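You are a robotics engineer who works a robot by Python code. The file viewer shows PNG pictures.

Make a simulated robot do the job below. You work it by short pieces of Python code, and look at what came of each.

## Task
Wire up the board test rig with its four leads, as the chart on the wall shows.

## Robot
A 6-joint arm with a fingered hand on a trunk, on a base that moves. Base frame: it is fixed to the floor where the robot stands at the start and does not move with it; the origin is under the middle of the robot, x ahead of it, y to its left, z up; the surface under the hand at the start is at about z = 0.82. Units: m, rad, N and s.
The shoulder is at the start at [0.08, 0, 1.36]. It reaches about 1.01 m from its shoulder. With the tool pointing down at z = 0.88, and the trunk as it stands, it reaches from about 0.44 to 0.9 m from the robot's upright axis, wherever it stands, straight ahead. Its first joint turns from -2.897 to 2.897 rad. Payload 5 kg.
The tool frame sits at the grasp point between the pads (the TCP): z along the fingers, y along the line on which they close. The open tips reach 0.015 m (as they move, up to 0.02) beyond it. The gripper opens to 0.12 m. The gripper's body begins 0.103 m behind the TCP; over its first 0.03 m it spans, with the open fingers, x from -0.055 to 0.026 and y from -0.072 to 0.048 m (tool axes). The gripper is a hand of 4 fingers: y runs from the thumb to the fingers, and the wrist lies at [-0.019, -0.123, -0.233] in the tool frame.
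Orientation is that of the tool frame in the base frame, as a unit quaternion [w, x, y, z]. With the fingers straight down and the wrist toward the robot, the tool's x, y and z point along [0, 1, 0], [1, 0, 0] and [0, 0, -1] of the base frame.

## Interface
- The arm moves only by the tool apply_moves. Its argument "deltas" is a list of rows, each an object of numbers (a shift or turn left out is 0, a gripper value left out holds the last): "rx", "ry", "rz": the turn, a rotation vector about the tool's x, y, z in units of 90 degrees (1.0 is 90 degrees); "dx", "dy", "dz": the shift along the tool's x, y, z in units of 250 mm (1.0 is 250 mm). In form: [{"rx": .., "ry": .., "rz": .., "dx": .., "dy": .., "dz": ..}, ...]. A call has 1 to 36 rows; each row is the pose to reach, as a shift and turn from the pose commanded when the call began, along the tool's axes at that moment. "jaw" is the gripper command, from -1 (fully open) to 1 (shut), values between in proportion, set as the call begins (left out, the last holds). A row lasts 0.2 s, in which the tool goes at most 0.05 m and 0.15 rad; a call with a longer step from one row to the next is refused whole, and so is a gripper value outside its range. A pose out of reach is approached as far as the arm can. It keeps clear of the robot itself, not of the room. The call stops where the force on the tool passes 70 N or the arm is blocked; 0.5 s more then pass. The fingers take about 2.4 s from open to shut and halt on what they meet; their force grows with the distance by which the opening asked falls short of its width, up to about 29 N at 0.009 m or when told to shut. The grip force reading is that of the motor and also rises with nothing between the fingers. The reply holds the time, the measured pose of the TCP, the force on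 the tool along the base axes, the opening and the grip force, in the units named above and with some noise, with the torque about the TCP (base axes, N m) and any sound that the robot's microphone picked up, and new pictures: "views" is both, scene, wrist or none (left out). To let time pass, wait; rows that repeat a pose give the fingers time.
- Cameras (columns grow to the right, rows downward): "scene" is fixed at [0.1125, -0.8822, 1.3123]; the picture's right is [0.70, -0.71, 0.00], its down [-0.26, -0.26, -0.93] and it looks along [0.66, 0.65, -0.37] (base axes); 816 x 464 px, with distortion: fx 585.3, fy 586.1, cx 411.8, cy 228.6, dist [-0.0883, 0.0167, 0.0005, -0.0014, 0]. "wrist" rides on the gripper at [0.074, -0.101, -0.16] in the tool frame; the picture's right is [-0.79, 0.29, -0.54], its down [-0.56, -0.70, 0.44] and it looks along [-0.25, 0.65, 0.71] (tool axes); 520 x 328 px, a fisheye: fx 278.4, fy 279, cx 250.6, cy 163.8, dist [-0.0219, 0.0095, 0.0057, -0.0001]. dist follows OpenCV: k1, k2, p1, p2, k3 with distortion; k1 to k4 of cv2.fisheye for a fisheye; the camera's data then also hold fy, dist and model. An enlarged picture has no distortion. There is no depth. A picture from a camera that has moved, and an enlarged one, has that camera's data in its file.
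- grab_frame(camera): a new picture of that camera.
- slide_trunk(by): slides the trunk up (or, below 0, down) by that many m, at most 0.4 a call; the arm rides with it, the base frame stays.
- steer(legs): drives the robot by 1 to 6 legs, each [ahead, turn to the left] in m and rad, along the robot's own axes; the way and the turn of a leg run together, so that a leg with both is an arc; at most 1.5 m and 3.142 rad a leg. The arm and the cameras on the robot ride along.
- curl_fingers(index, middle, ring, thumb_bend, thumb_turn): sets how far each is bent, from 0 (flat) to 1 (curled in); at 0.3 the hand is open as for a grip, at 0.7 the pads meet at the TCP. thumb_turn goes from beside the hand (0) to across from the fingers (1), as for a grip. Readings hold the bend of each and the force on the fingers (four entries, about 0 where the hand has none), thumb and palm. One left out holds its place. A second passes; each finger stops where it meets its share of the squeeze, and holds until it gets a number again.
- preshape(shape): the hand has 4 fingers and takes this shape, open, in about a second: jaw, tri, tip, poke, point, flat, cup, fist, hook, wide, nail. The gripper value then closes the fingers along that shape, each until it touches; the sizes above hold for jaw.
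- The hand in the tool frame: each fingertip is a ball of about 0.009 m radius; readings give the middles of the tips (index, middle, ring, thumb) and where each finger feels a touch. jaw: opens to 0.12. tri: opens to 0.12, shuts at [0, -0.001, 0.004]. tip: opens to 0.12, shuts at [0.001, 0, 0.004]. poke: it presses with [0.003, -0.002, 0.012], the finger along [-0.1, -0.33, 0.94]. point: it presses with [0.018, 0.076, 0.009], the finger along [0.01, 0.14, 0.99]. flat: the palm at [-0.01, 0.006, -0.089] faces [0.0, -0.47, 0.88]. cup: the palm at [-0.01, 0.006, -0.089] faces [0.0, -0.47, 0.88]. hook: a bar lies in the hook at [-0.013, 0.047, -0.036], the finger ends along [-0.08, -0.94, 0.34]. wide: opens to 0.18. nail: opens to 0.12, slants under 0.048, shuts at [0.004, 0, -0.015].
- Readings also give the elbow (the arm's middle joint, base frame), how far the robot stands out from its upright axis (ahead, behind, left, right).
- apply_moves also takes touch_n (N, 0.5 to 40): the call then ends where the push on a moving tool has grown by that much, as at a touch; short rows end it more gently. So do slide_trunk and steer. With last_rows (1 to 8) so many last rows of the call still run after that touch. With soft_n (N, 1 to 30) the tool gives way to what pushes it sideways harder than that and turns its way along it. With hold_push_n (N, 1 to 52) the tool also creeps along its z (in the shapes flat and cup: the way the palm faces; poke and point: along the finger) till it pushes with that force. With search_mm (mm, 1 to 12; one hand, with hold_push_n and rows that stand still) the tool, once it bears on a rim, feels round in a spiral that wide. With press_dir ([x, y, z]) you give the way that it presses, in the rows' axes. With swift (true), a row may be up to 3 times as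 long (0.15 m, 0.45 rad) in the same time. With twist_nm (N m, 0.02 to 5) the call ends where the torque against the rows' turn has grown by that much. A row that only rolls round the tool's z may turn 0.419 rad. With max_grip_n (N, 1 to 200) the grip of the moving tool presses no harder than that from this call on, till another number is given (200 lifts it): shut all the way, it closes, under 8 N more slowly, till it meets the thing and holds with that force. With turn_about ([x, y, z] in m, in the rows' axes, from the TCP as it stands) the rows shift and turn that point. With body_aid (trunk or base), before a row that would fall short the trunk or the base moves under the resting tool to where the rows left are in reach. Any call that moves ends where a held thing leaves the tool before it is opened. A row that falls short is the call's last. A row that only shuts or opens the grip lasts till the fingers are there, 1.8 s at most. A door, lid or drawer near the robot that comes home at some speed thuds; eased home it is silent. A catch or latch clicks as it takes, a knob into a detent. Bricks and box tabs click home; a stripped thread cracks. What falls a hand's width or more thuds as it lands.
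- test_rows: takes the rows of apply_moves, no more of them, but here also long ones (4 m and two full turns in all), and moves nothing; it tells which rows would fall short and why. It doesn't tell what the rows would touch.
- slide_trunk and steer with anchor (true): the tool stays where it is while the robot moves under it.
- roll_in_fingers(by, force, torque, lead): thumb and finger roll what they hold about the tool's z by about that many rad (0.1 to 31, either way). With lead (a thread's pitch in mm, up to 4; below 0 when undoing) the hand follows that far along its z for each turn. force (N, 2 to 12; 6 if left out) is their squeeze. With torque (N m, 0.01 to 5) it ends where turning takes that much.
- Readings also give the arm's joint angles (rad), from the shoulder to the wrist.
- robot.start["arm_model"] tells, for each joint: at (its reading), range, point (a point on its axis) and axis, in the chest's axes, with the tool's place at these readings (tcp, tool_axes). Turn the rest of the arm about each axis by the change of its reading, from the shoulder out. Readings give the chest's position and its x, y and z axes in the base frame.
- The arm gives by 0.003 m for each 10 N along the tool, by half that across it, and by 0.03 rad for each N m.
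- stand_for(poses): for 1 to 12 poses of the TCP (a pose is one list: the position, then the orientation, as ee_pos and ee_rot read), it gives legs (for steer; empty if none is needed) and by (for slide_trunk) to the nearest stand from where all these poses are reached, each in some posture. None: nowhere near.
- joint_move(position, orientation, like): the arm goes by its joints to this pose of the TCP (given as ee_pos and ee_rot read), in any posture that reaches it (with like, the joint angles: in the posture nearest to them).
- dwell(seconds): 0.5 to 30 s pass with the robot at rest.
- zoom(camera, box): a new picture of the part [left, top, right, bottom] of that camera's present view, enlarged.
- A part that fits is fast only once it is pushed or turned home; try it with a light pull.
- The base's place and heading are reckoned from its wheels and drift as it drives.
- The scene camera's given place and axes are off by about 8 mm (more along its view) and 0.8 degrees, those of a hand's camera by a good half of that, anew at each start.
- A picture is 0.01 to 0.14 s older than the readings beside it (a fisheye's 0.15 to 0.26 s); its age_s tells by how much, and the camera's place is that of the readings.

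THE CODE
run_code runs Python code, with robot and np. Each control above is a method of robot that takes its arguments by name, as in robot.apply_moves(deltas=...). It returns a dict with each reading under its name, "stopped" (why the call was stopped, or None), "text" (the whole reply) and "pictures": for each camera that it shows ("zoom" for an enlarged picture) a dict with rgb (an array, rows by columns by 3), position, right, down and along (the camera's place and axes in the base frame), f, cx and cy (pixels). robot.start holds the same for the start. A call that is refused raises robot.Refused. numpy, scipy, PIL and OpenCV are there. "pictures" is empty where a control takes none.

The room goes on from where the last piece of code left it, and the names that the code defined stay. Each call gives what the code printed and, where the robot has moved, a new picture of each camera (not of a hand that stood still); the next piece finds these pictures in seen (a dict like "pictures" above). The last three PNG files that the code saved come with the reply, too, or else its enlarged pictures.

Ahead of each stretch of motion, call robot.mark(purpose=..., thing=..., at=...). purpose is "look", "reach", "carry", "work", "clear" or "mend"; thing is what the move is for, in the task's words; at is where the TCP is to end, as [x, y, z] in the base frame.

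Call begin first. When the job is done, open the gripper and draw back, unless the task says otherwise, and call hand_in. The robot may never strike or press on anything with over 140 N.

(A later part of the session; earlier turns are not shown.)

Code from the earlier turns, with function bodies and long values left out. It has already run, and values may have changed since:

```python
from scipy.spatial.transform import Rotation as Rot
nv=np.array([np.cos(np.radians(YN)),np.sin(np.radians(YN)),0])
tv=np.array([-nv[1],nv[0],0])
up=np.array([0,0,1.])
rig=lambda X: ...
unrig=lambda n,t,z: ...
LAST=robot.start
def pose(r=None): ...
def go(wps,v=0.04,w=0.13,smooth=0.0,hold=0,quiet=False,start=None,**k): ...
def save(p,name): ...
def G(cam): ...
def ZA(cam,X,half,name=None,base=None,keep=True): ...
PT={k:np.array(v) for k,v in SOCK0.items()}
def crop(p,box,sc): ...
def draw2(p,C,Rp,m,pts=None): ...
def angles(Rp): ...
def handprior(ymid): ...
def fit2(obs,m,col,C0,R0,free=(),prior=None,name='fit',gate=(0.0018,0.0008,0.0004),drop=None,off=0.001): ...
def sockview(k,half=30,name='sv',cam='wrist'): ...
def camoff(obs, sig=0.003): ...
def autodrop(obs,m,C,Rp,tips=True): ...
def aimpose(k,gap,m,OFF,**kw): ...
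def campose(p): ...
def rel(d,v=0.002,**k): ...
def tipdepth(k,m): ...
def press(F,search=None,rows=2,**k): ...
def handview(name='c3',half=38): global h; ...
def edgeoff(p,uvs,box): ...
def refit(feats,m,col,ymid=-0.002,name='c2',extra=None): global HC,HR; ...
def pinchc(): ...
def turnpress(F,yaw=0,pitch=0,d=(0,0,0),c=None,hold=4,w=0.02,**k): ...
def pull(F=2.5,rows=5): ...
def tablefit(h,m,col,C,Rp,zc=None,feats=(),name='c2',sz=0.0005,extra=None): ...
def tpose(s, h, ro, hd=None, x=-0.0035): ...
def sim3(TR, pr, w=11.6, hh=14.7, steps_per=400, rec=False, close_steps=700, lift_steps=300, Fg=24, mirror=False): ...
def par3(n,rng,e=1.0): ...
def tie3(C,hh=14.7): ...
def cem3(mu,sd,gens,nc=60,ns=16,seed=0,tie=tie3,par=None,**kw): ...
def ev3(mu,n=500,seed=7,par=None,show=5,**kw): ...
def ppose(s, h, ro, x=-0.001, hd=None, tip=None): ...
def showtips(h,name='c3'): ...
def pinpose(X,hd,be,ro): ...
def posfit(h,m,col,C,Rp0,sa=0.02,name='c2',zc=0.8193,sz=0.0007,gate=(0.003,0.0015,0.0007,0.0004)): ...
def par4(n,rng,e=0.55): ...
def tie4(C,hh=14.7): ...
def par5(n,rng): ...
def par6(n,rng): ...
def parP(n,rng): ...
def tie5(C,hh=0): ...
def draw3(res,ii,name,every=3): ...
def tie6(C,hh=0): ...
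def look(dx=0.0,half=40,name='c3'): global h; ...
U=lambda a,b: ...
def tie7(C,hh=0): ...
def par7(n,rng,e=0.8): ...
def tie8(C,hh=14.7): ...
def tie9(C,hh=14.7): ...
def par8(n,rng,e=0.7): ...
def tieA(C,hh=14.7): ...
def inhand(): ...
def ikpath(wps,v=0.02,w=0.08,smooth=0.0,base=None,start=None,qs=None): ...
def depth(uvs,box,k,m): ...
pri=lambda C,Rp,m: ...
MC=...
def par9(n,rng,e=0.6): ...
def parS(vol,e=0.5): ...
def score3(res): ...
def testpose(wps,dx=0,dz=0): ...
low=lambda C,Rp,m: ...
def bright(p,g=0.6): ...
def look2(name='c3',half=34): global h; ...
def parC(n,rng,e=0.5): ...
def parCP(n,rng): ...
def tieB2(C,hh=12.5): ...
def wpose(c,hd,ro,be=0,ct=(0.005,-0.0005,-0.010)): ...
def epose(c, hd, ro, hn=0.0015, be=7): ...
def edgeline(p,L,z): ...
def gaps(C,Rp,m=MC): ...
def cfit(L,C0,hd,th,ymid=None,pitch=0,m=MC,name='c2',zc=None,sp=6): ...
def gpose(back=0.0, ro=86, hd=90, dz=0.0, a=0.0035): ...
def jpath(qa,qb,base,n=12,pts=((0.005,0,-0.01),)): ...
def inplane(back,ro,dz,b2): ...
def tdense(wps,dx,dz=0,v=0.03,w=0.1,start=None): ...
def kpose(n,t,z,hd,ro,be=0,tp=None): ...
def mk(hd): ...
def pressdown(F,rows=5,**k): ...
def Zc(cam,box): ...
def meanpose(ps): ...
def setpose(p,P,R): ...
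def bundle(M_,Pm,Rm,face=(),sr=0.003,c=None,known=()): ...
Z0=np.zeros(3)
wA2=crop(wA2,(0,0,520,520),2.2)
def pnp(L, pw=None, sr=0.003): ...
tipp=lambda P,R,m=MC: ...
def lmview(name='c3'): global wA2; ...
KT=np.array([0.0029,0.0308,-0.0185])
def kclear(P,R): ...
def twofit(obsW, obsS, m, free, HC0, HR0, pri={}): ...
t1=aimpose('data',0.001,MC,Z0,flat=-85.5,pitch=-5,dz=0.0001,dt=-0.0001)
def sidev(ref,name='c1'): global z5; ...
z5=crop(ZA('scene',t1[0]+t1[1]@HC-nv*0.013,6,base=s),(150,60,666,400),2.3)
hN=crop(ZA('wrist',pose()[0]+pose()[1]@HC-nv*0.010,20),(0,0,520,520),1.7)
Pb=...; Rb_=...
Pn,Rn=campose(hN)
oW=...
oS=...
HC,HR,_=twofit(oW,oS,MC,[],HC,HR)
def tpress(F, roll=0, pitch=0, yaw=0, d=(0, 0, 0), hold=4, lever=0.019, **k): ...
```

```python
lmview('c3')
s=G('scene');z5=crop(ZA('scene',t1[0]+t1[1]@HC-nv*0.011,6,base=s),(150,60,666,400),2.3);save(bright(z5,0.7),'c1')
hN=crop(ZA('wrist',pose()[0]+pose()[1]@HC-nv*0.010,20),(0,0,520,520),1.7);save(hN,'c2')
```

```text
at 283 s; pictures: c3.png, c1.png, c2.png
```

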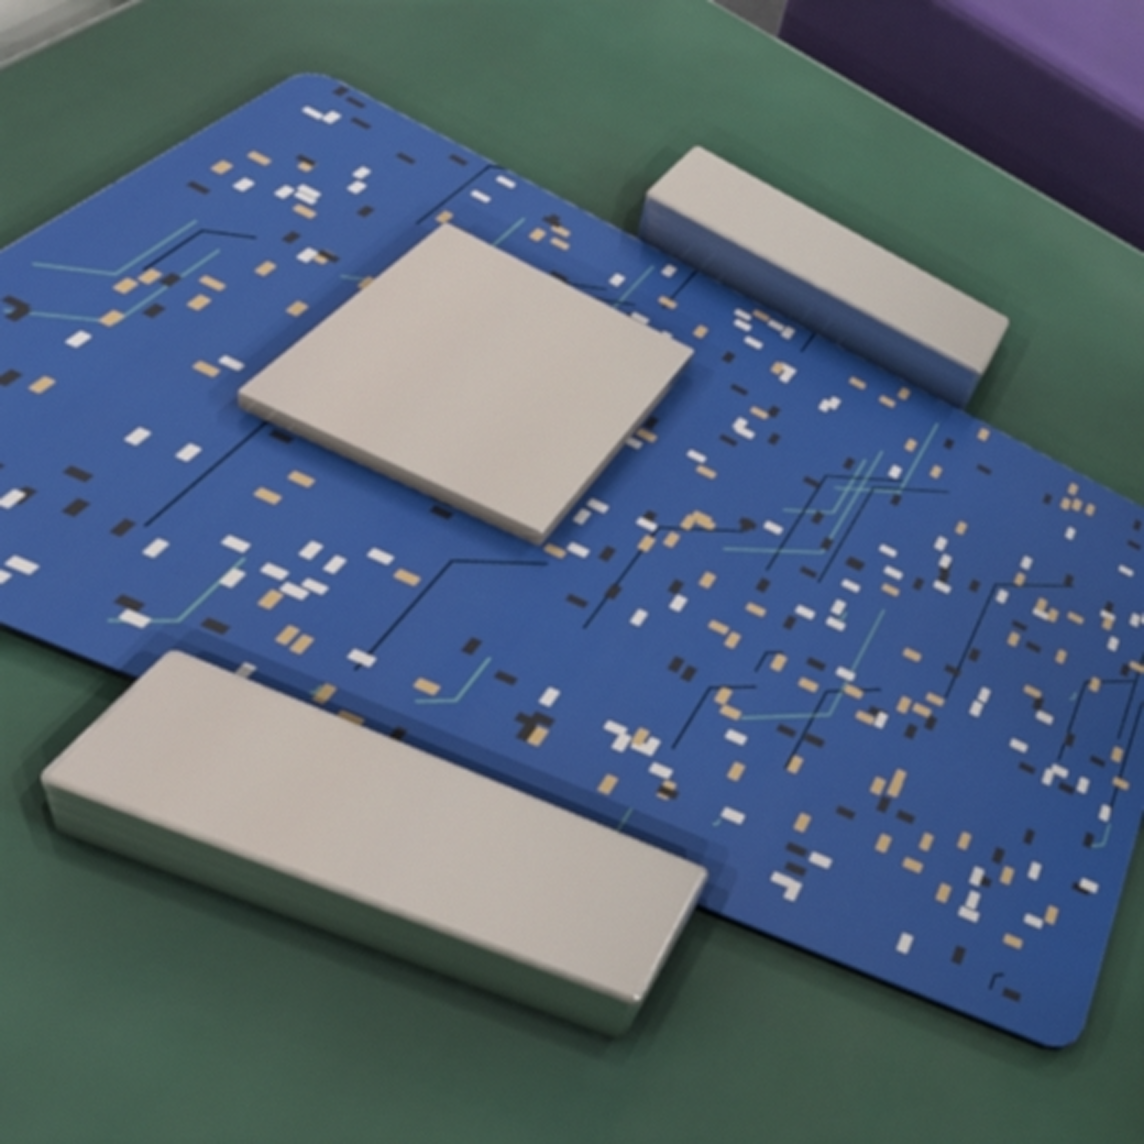

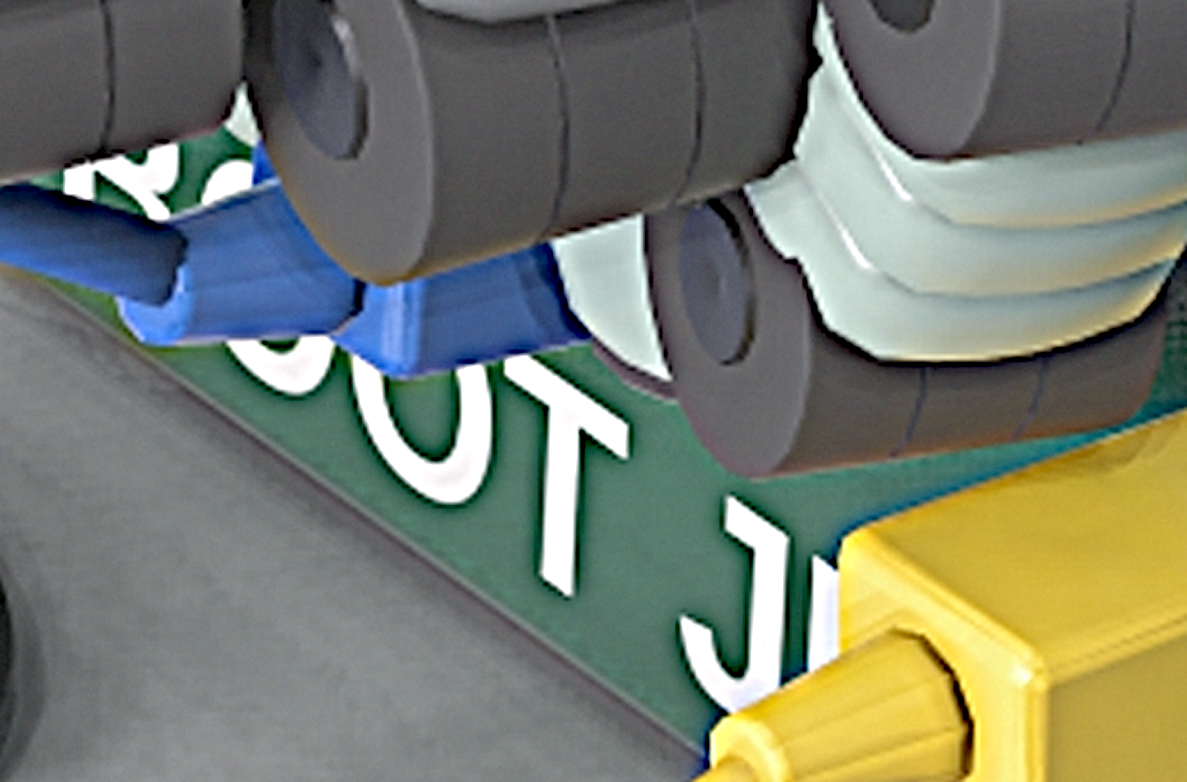

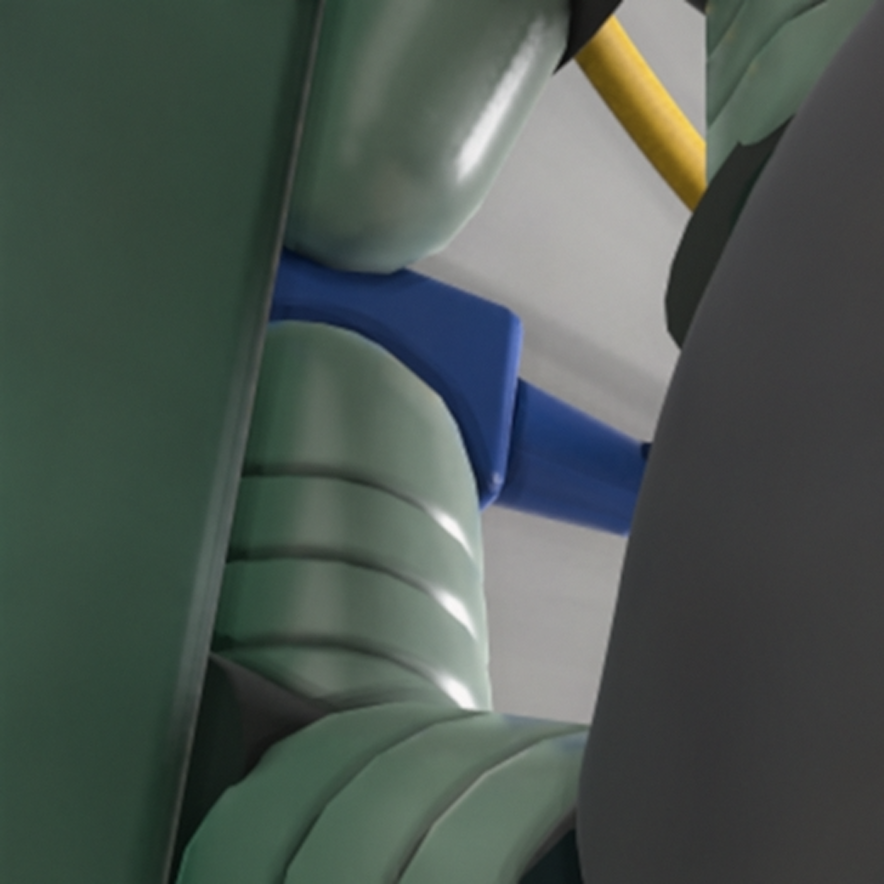

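```python
Pb,Rb_=pnp([('chipLF',wA2,(541,534)),('chipLB',wA2,(238,392)),('chipRB',wA2,(445,221)),('chipRF',wA2,(695,351)),('lcLF',wA2,(638,1001)),('lcRF',wA2,(710,871)),('rcLF',wA2,(979,371)),('rcRF',wA2,(1010,321)),('rcRB',wA2,(697,145)),('rcLB',wA2,(647,191))])
print('with old grip: tip rel socket',(tipp(Pb,Rb_)-rig(PT['data']))*1000,angles(Rb_@HR),kclear(Pb,Rb_))
Pn,Rn=campose(hN)
oW=[(hN,Pn,Rn,[('c',(-1,1,-1),(520,316),2e-4),('c',(-1,-1,-1),(493,497),3e-4),('e',(1,1,-1),(410,269),1e-4),('e',(1,1,-1),(508,308),1e-4),('boot',1,(645,493),4e-4)])]
oS=[(z5,Pb,Rb_,[('c',(-1,1,1),(396,378),3e-4),('e',(1,1,1),(425,375),1e-4),('e',(1,1,1),(590,341),1e-4),('boot',1,(148,283),2e-4),('boot',0,(316,257),3e-4)])]
HC,HR,_=twofit(oW,oS,MC,[],HC,HR);inhand()
print('tip rel socket',(tipp(Pb,Rb_)-rig(PT['data']))*1000,angles(Rb_@HR),LAST['fingertips'][::3])
save(draw2(z5,Pb+Rb_@HC,Rb_@HR,MC),'c1');save(draw2(hN,Pn+Rn@HC,Rn@HR,MC),'c2')
```

```text
off(rig) mm [-1.37 -4.66 -0.96] rot [-0.01 -0.01 -0.1 ] sd [0.15 0.37 0.37] res [ 0.3 -1.2 -0.3  0.   1.   0.6 -0.9 -0.2  0.4  0.3 -0.8  0.3  0.5  0.4 -0.4 -0.3  0.2 -0.5  0.1  0.7]
with old grip: tip rel socket [ 2.7182 -0.4157  1.7891] yaw(rig) -0.8 pitch -5.0 left side up 5.5 10.4
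{} sd [0.16 0.16 0.16] [2.1 0.6 0.8] res [-0.7 -0.8 -0.8 -0.9 -0.5  0.7 -1.4 -1.1 -1.  -0.3 -1.1  0.4 -1.5  1.4 -0.6  0.2]
HC [ 1.1  0.2 -8.6] in-hand yaw(left) 6.5 lean 12.6 alpha 89.2
tip rel socket [ 1.2164 -0.5941 -0.3249] yaw(rig) 0.4 pitch -7.4 left side up 6.5 [[0.0053, 0.0121, -0.0143], [0.0013, -0.0138, -0.0168]]
at 283 s; pictures: c1.png, c2.png
```

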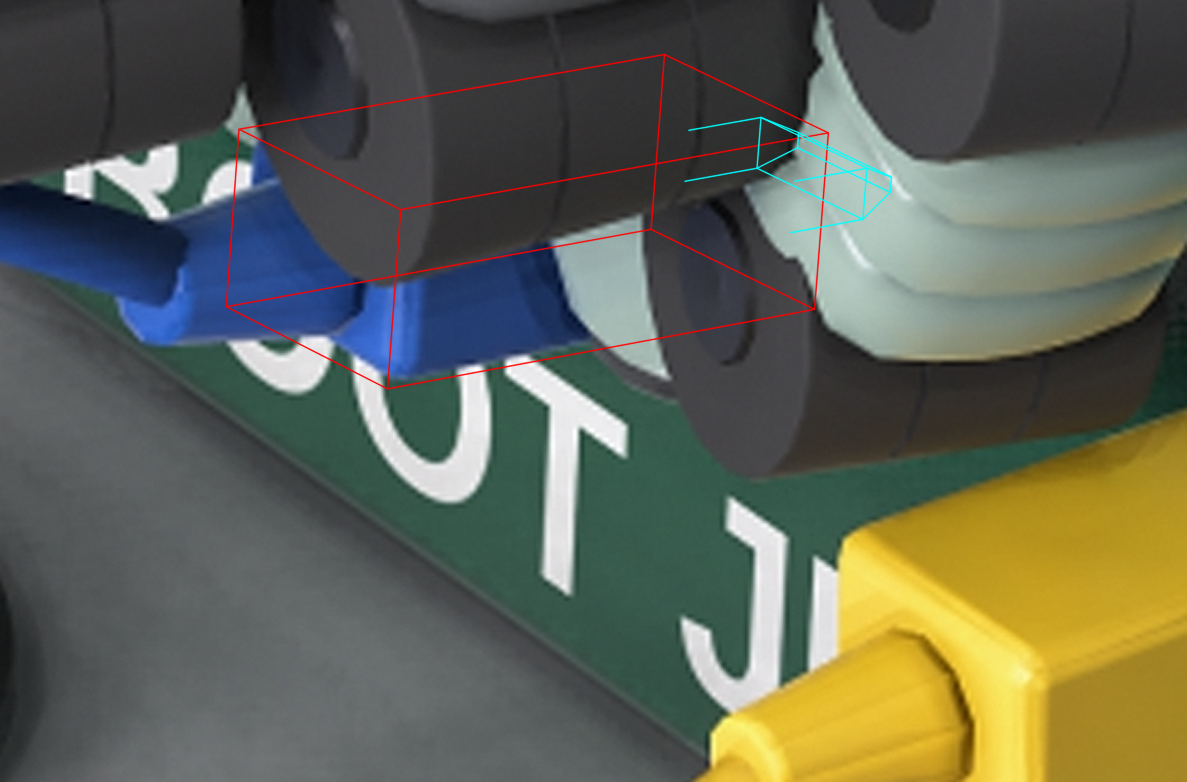

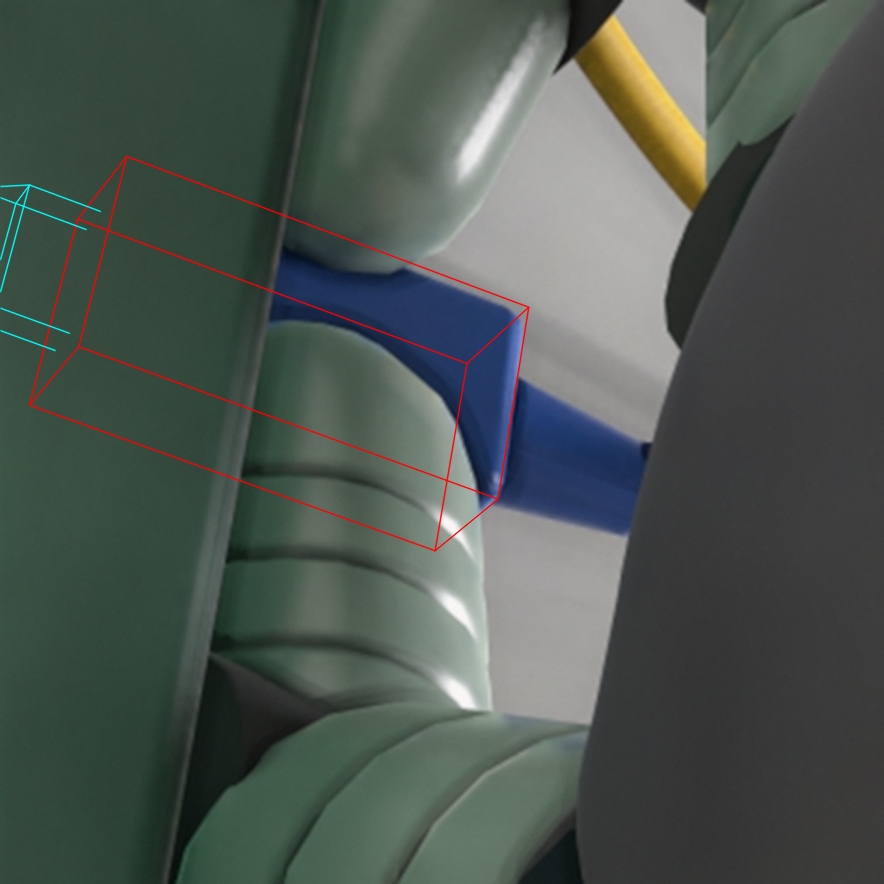

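```python
r=tpress(9,roll=-4.5,pitch=-2,d=(0,0.0008,0),hold=3,max_grip_n=16)
sidev(aimpose('data',-0.0012,MC,Z0,flat=-88,pitch=-9))
```

```text
t 285.9 stop None rig [ 0.8224 -0.1877  0.852 ] F(rig) [-8.5  0.5  4. ] M [-0.11, -0.05, -0.02] open 0.0055 grip 16.0 q [0.368, 0.789, 0.0, 0.916, -0.663, -1.597, 1.482]
   > mean force: [-8.35, 1.88, 3.67]
   > touch: [[0.0016, 0.0061, -0.0111], -, -, [0.001, -0.0066, -0.0111]]
   > joints allow a turn about the tool's z of: [0.349, -2.618]
moved [0.8 1.8 0.7] [16.3, 0.0, 0.0, 0.1, 13.0, 0.1] [[0.0053, 0.0121, -0.0143], [0.003, -0.0138, -0.017]] [[0.0016, 0.0061, -0.0111], None, None, [0.001, -0.0066, -0.0111]]
at 286 s; pictures: scene, wrist, c1.png
```

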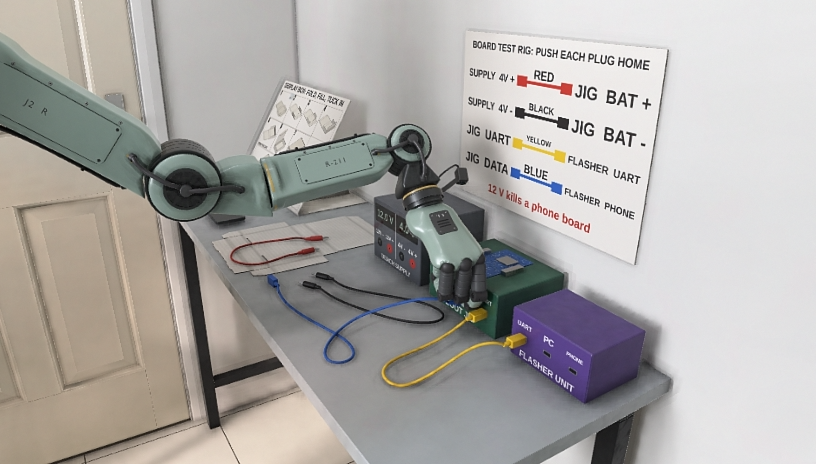

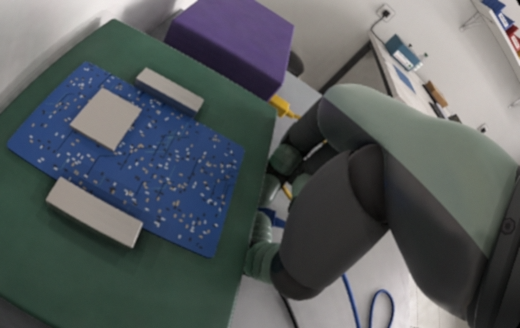

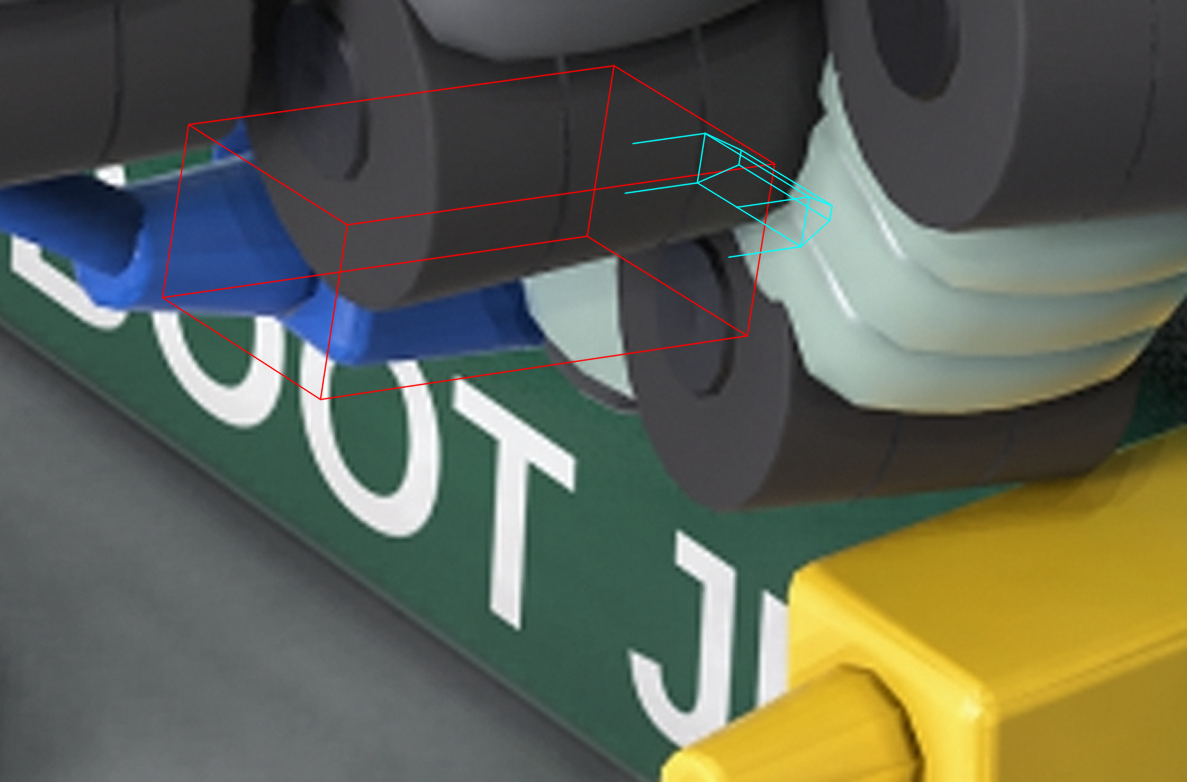

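```python
lmview('c3')
s=G('scene');z5=crop(ZA('scene',t1[0]+t1[1]@HC-nv*0.010,6,base=s),(150,60,666,400),2.3);save(bright(z5,0.7),'c1')
hN=crop(ZA('wrist',pose()[0]+pose()[1]@HC-nv*0.010,20),(0,0,520,520),1.7);save(hN,'c2')
```

```text
at 286 s; pictures: c3.png, c1.png, c2.png
```

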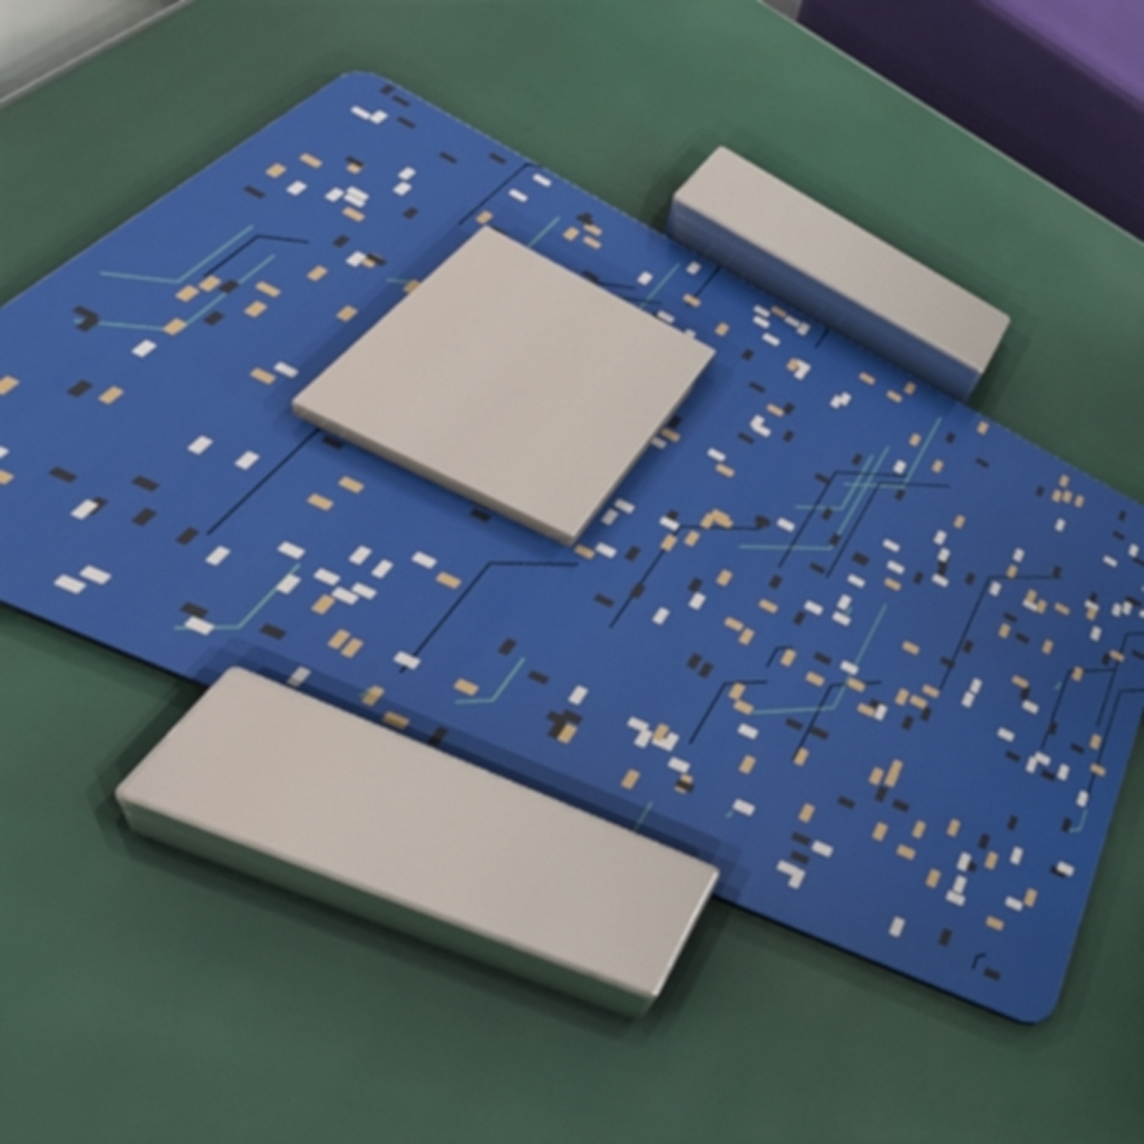

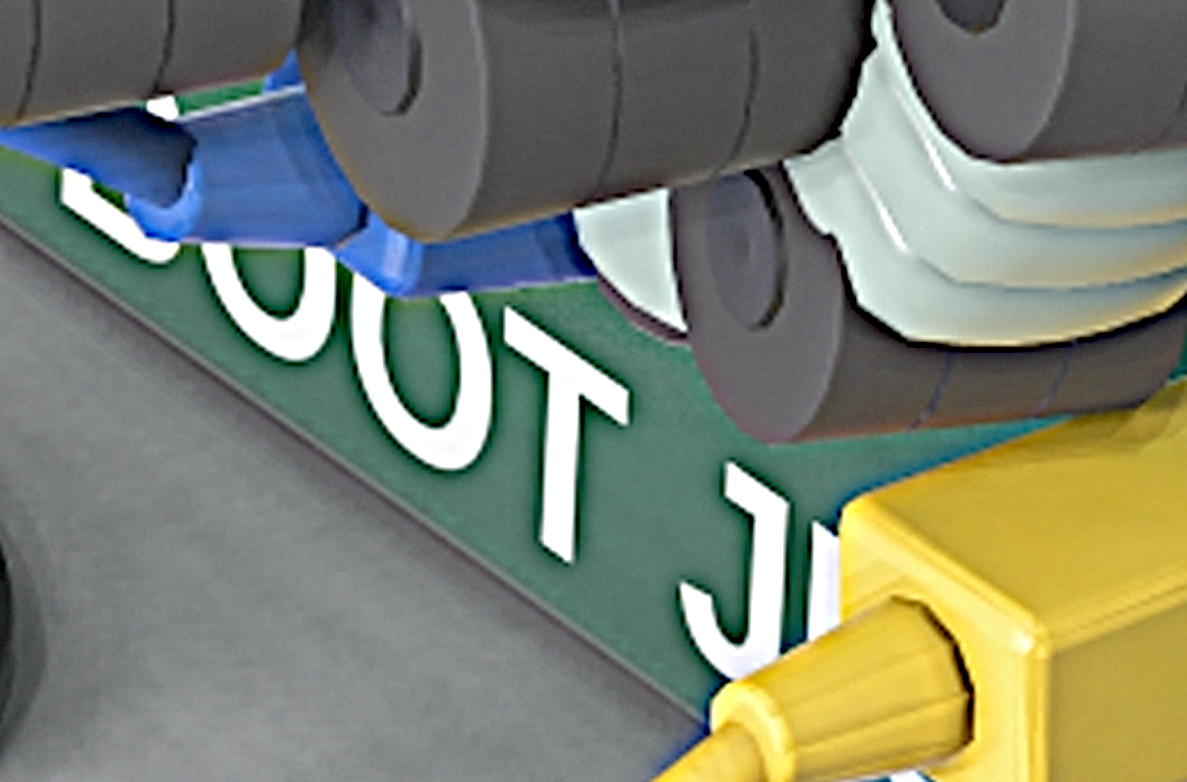

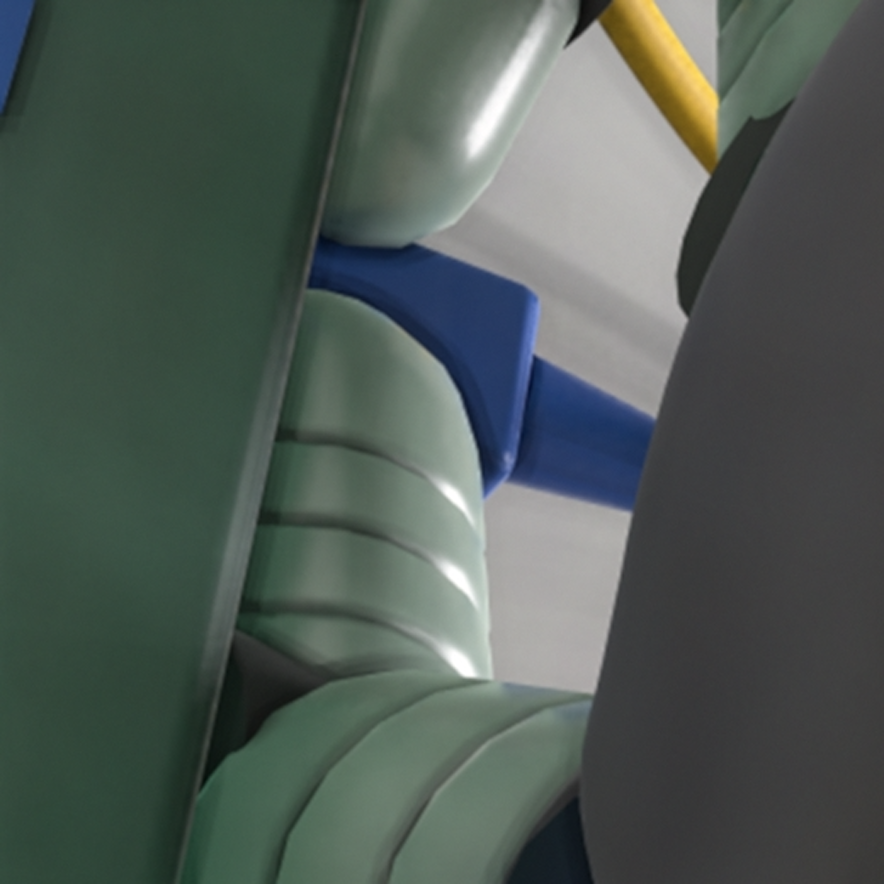

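```python
Pb,Rb_=pnp([('chipLF',wA2,(571,537)),('chipLB',wA2,(292,403)),('chipRB',wA2,(485,225)),('chipRF',wA2,(716,352)),('lcLF',wA2,(656,997)),('lcRF',wA2,(720,870)),('rcLF',wA2,(981,369)),('rcRF',wA2,(1011,318)),('rcRB',wA2,(721,146)),('rcLB',wA2,(674,194))])
print('with old grip: tip rel socket',(tipp(Pb,Rb_)-rig(PT['data']))*1000,angles(Rb_@HR),kclear(Pb,Rb_))
Pn,Rn=campose(hN)
oW=[(hN,Pn,Rn,[('c',(-1,1,-1),(537,293),2e-4),('c',(-1,-1,-1),(507,476),3e-4),('e',(1,1,-1),(420,244),1e-4),('e',(1,1,-1),(525,285),1e-4),('boot',1,(662,472),6e-4)])]
oS=[(z5,Pb,Rb_,[('c',(-1,1,1),(394,297),3e-4),('e',(1,1,1),(425,296),1e-4),('e',(1,1,1),(595,277),1e-4),('boot',1,(160,180),2e-4),('boot',0,(322,168),3e-4)])]
HC,HR,_=twofit(oW,oS,MC,[],HC,HR);inhand()
print('tip rel socket',(tipp(Pb,Rb_)-rig(PT['data']))*1000,angles(Rb_@HR),LAST['fingertips'][::3])
# where is the face against the index's front and the thumb?
for nm,X in (('idx PIP',(0.007,0.0436,-0.040)),('idx DIP',KT),('thumb IP',(0.002,-0.037,-0.021))): print(nm,(rig(Pb+Rb_@np.array(X))-rig(PT['data']))*1000)
s=G('scene');save(crop(ZA('scene',PT['data']+unrig(-0.01,-0.01,0.02),26,base=s),(0,0,816,459),1.4),'c1')
save(crop(G('wrist'),(200,80,400,328),3.6),'c2')
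```

```text
off(rig) mm [-0.1  -3.82 -0.36] rot [ 0.03 -0.06 -0.01] sd [0.15 0.33 0.37] res [ 0.5 -0.9 -0.4 -0.2  0.6  0.4 -0.7 -0.6  0.2  0.   0.1  0.5  0.2  1.  -0.5 -0.2  0.3 -0.9 -0.2  0.8]
with old grip: tip rel socket [ 2.4308 -0.3145  0.1375] yaw(rig) 1.0 pitch -9.2 left side up 2.3 9.1
{} sd [0.17 0.15 0.15] [2.1 0.7 0.8] res [ 0.3 -0.1 -0.2 -1.1 -0.5  0.1 -0.3 -0.4 -0.2 -0.4 -0.7  0.4 -0.7  0.9  0.9 -0. ]
HC [ 0.9 -0.1 -9.1] in-hand yaw(left) 4.9 lean 14.7 alpha 89.7
tip rel socket [ 2.0939 -0.5277 -0.0722] yaw(rig) -0.6 pitch -11.2 left side up 1.7 [[0.0053, 0.0121, -0.0143], [0.003, -0.0138, -0.017]]
idx PIP [-16.5728 -43.6255  35.7514]
idx DIP [-18.1831 -31.0712  13.7811]
thumb IP [-13.075   36.58    14.8421]
at 286 s; pictures: c1.png, c2.png
```

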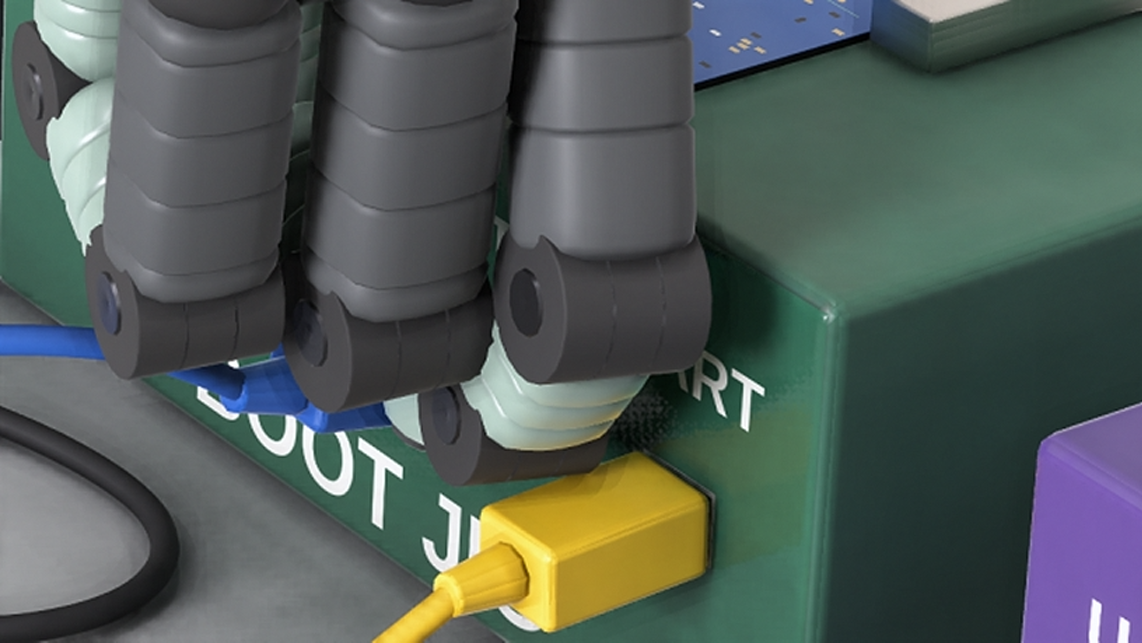

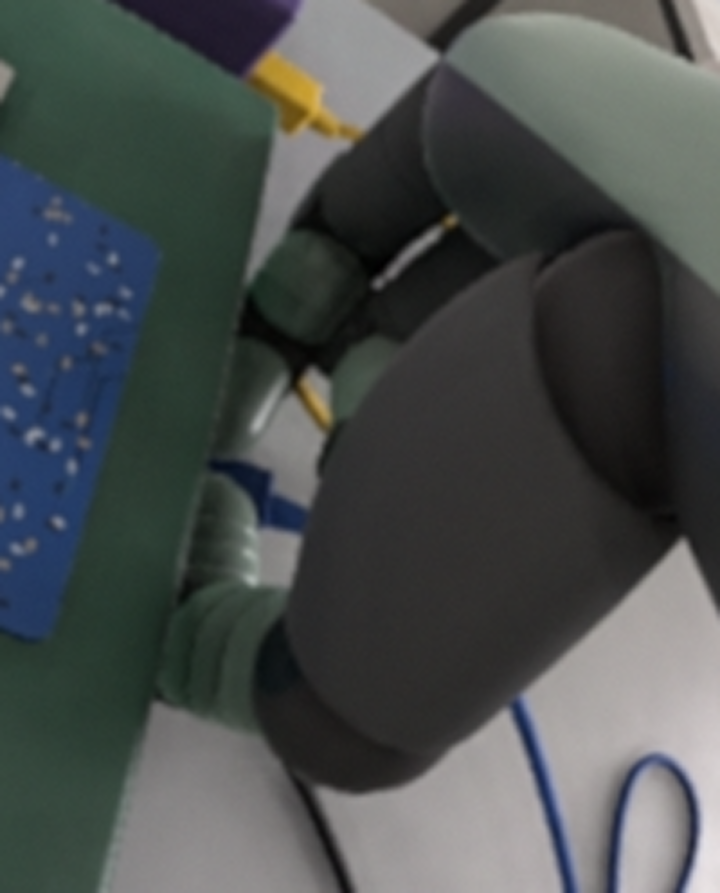

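```python
r=tpress(12,roll=6,pitch=8.5,yaw=1,hold=3,max_grip_n=20)
sidev(aimpose('data',-0.002,MC,Z0,flat=-88,pitch=-2.5))
```

```text
t 290.1 stop None rig [ 0.8318 -0.1881  0.8516] F(rig) [-11.9   0.4   4.4] M [-0.05, -0.17, 0.04] open 0.006 grip 19.9 q [0.342, 0.688, 0.0, 1.044, -0.747, -1.491, 1.569]
   > mean force: [-11.75, 3.22, 3.74]
   > touch: [[0.0021, 0.0059, -0.0081], -, -, [0.0006, -0.0085, -0.0095]]
   > joints allow a turn about the tool's z of: [0.524, -2.967]
moved [ 9.4 -0.3 -0.4] [18.6, 0.0, 0.0, 0.1, 20.5, 0.0] [[0.0053, 0.0121, -0.0143], [0.0015, -0.0137, -0.0173]] [[0.0021, 0.0059, -0.0081], None, None, [0.0006, -0.0085, -0.0095]]
at 290 s; pictures: scene, wrist, c1.png
```

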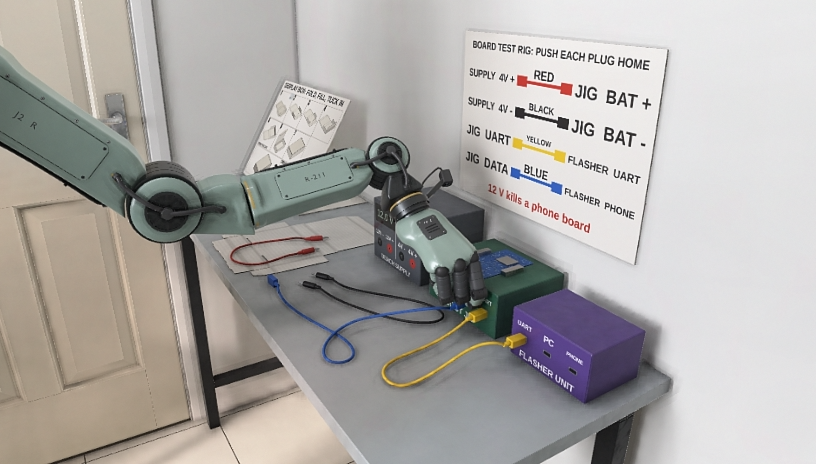

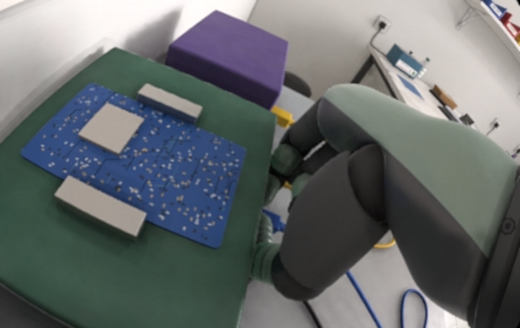

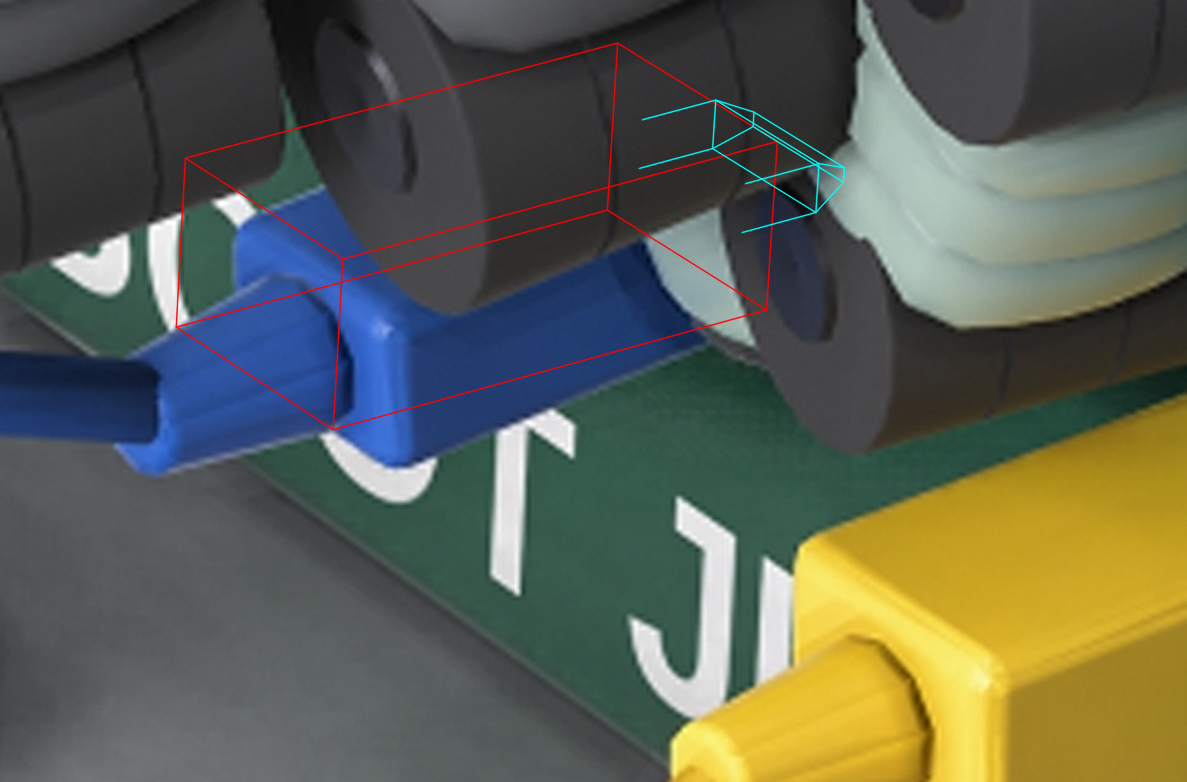

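```python
lmview('c3')
s=G('scene');z5=crop(ZA('scene',PT['data']-nv*0.026,6,base=s),(150,60,666,400),2.3);save(bright(z5,0.7),'c1')
hN=crop(ZA('wrist',pose()[0]+pose()[1]@HC-nv*0.015,20),(0,0,520,520),1.7);save(hN,'c2')
```

```text
at 290 s; pictures: c3.png, c1.png, c2.png
```

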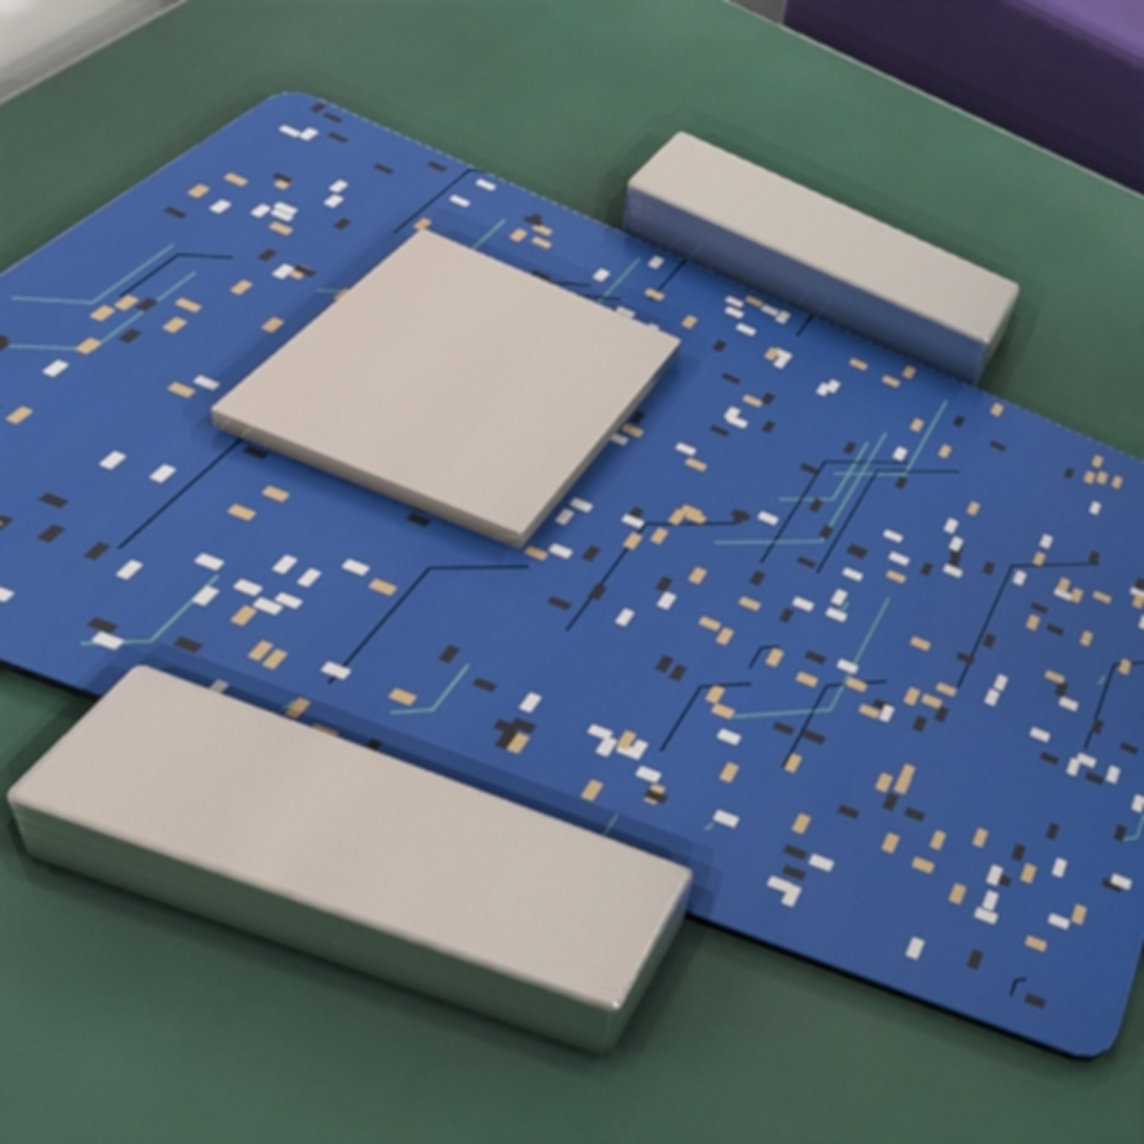

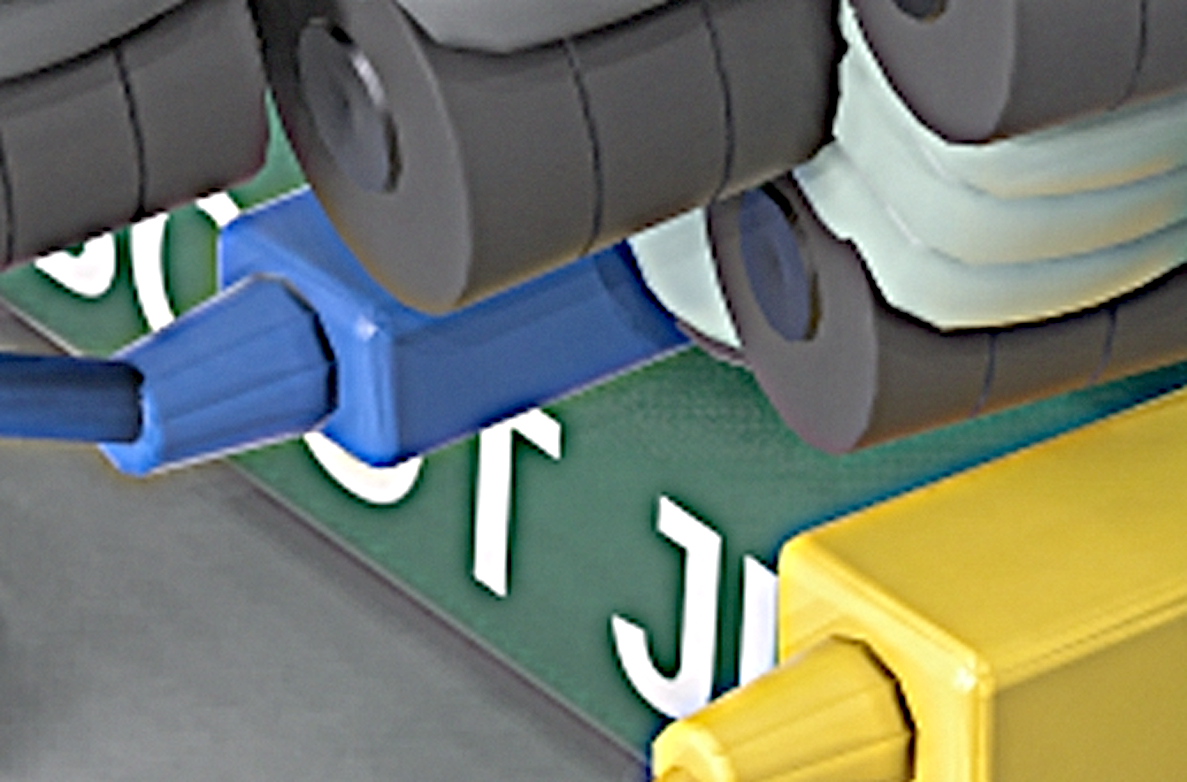

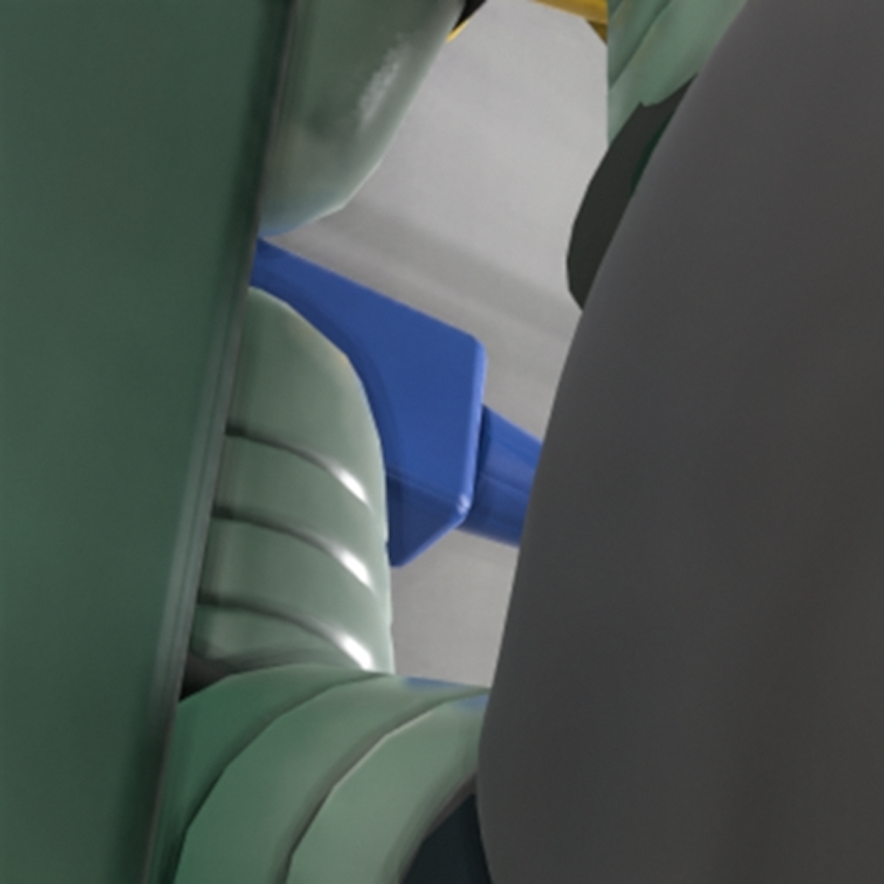

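```python
Pb,Rb_=pnp([('chipLF',wA2,(523,534)),('chipLB',wA2,(212,407)),('chipRB',wA2,(422,229)),('chipRF',wA2,(682,340)),('lcLF',wA2,(616,1007)),('lcRF',wA2,(694,872)),('rcLF',wA2,(988,342)),('rcRF',wA2,(1020,287)),('rcRB',wA2,(682,130)),('rcLB',wA2,(628,180))])
print('knuckle',kclear(Pb,Rb_))
Pn,Rn=campose(hN)
oW=[(hN,Pn,Rn,[('c',(-1,1,-1),(484,345),2e-4),('c',(-1,-1,-1),(464,515),3e-4),('c',(-1,-1,1),(398,565),3e-4),('e',(1,1,-1),(262,237),1e-4),('e',(1,1,-1),(470,334),1e-4)])]
oS=[(z5,Pb,Rb_,[('c',(-1,1,1),(383,465),3e-4),('c',(-1,-1,-1),(222,230),3e-4),('c',(-1,1,-1),(383,330),4e-4),('e',(1,1,1),(420,454),1e-4),('e',(1,1,1),(690,342),1e-4),('e',(1,-1,-1),(300,188),1e-4),('boot',1,(125,413),2e-4),('boot',0,(288,350),3e-4)])]
HC,HR,_=twofit(oW,oS,MC,[],HC,HR);inhand()
print('tip rel socket',(tipp(Pb,Rb_)-rig(PT['data']))*1000,angles(Rb_@HR),LAST['fingertips'][::3])
for nm,X in (('idx ball',LAST['fingertips'][0]),('th ball',LAST['fingertips'][3]),('idx PIP',(0.007,0.0436,-0.040)),('idx DIP',KT),('thumb IP',(0.002,-0.037,-0.021))): print(nm,(rig(Pb+Rb_@np.array(X))-rig(PT['data']))*1000)
save(draw2(z5,Pb+Rb_@HC,Rb_@HR,MC),'c1')
```

```text
off(rig) mm [-0.87 -4.87 -0.56] rot [-0.04  0.05 -0.  ] sd [0.15 0.38 0.37] res [-0.6 -0.8 -0.3  0.9  1.4 -0.4 -0.6  0.1  0.7  0.5 -0.6 -0.2 -0.1 -0.4 -0.  -0.3 -0.1 -0.1  0.4  0.9]
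knuckle 10.2
{} sd [0.12 0.08 0.07] [1.1 0.4 0.4] res [-0.4 -0.8 -0.1 -1.  -1.  -0.2 -0.4  0.4 -0.9  0.4  0.1 -1.  -1.4 -1.2 -0.2 -0.   0.3 -1.1  1.2  0.7 -0.3]
HC [-5.   0.3 -7.8] in-hand yaw(left) 4.8 lean 7.7 alpha 95.6
tip rel socket [ 4.2605 -0.6998  0.6413] yaw(rig) 0.6 pitch 4.3 left side up 1.6 [[0.0053, 0.0121, -0.0143], [0.0015, -0.0137, -0.0173]]
idx ball [ -7.2441 -12.3991   9.0368]
th ball [-9.4648 13.7475  8.3293]
idx PIP [-13.5026 -40.5343  37.7574]
idx DIP [-11.9838 -30.272   14.6213]
thumb IP [-7.8438 37.2599  9.5012]
at 290 s; pictures: c1.png
```

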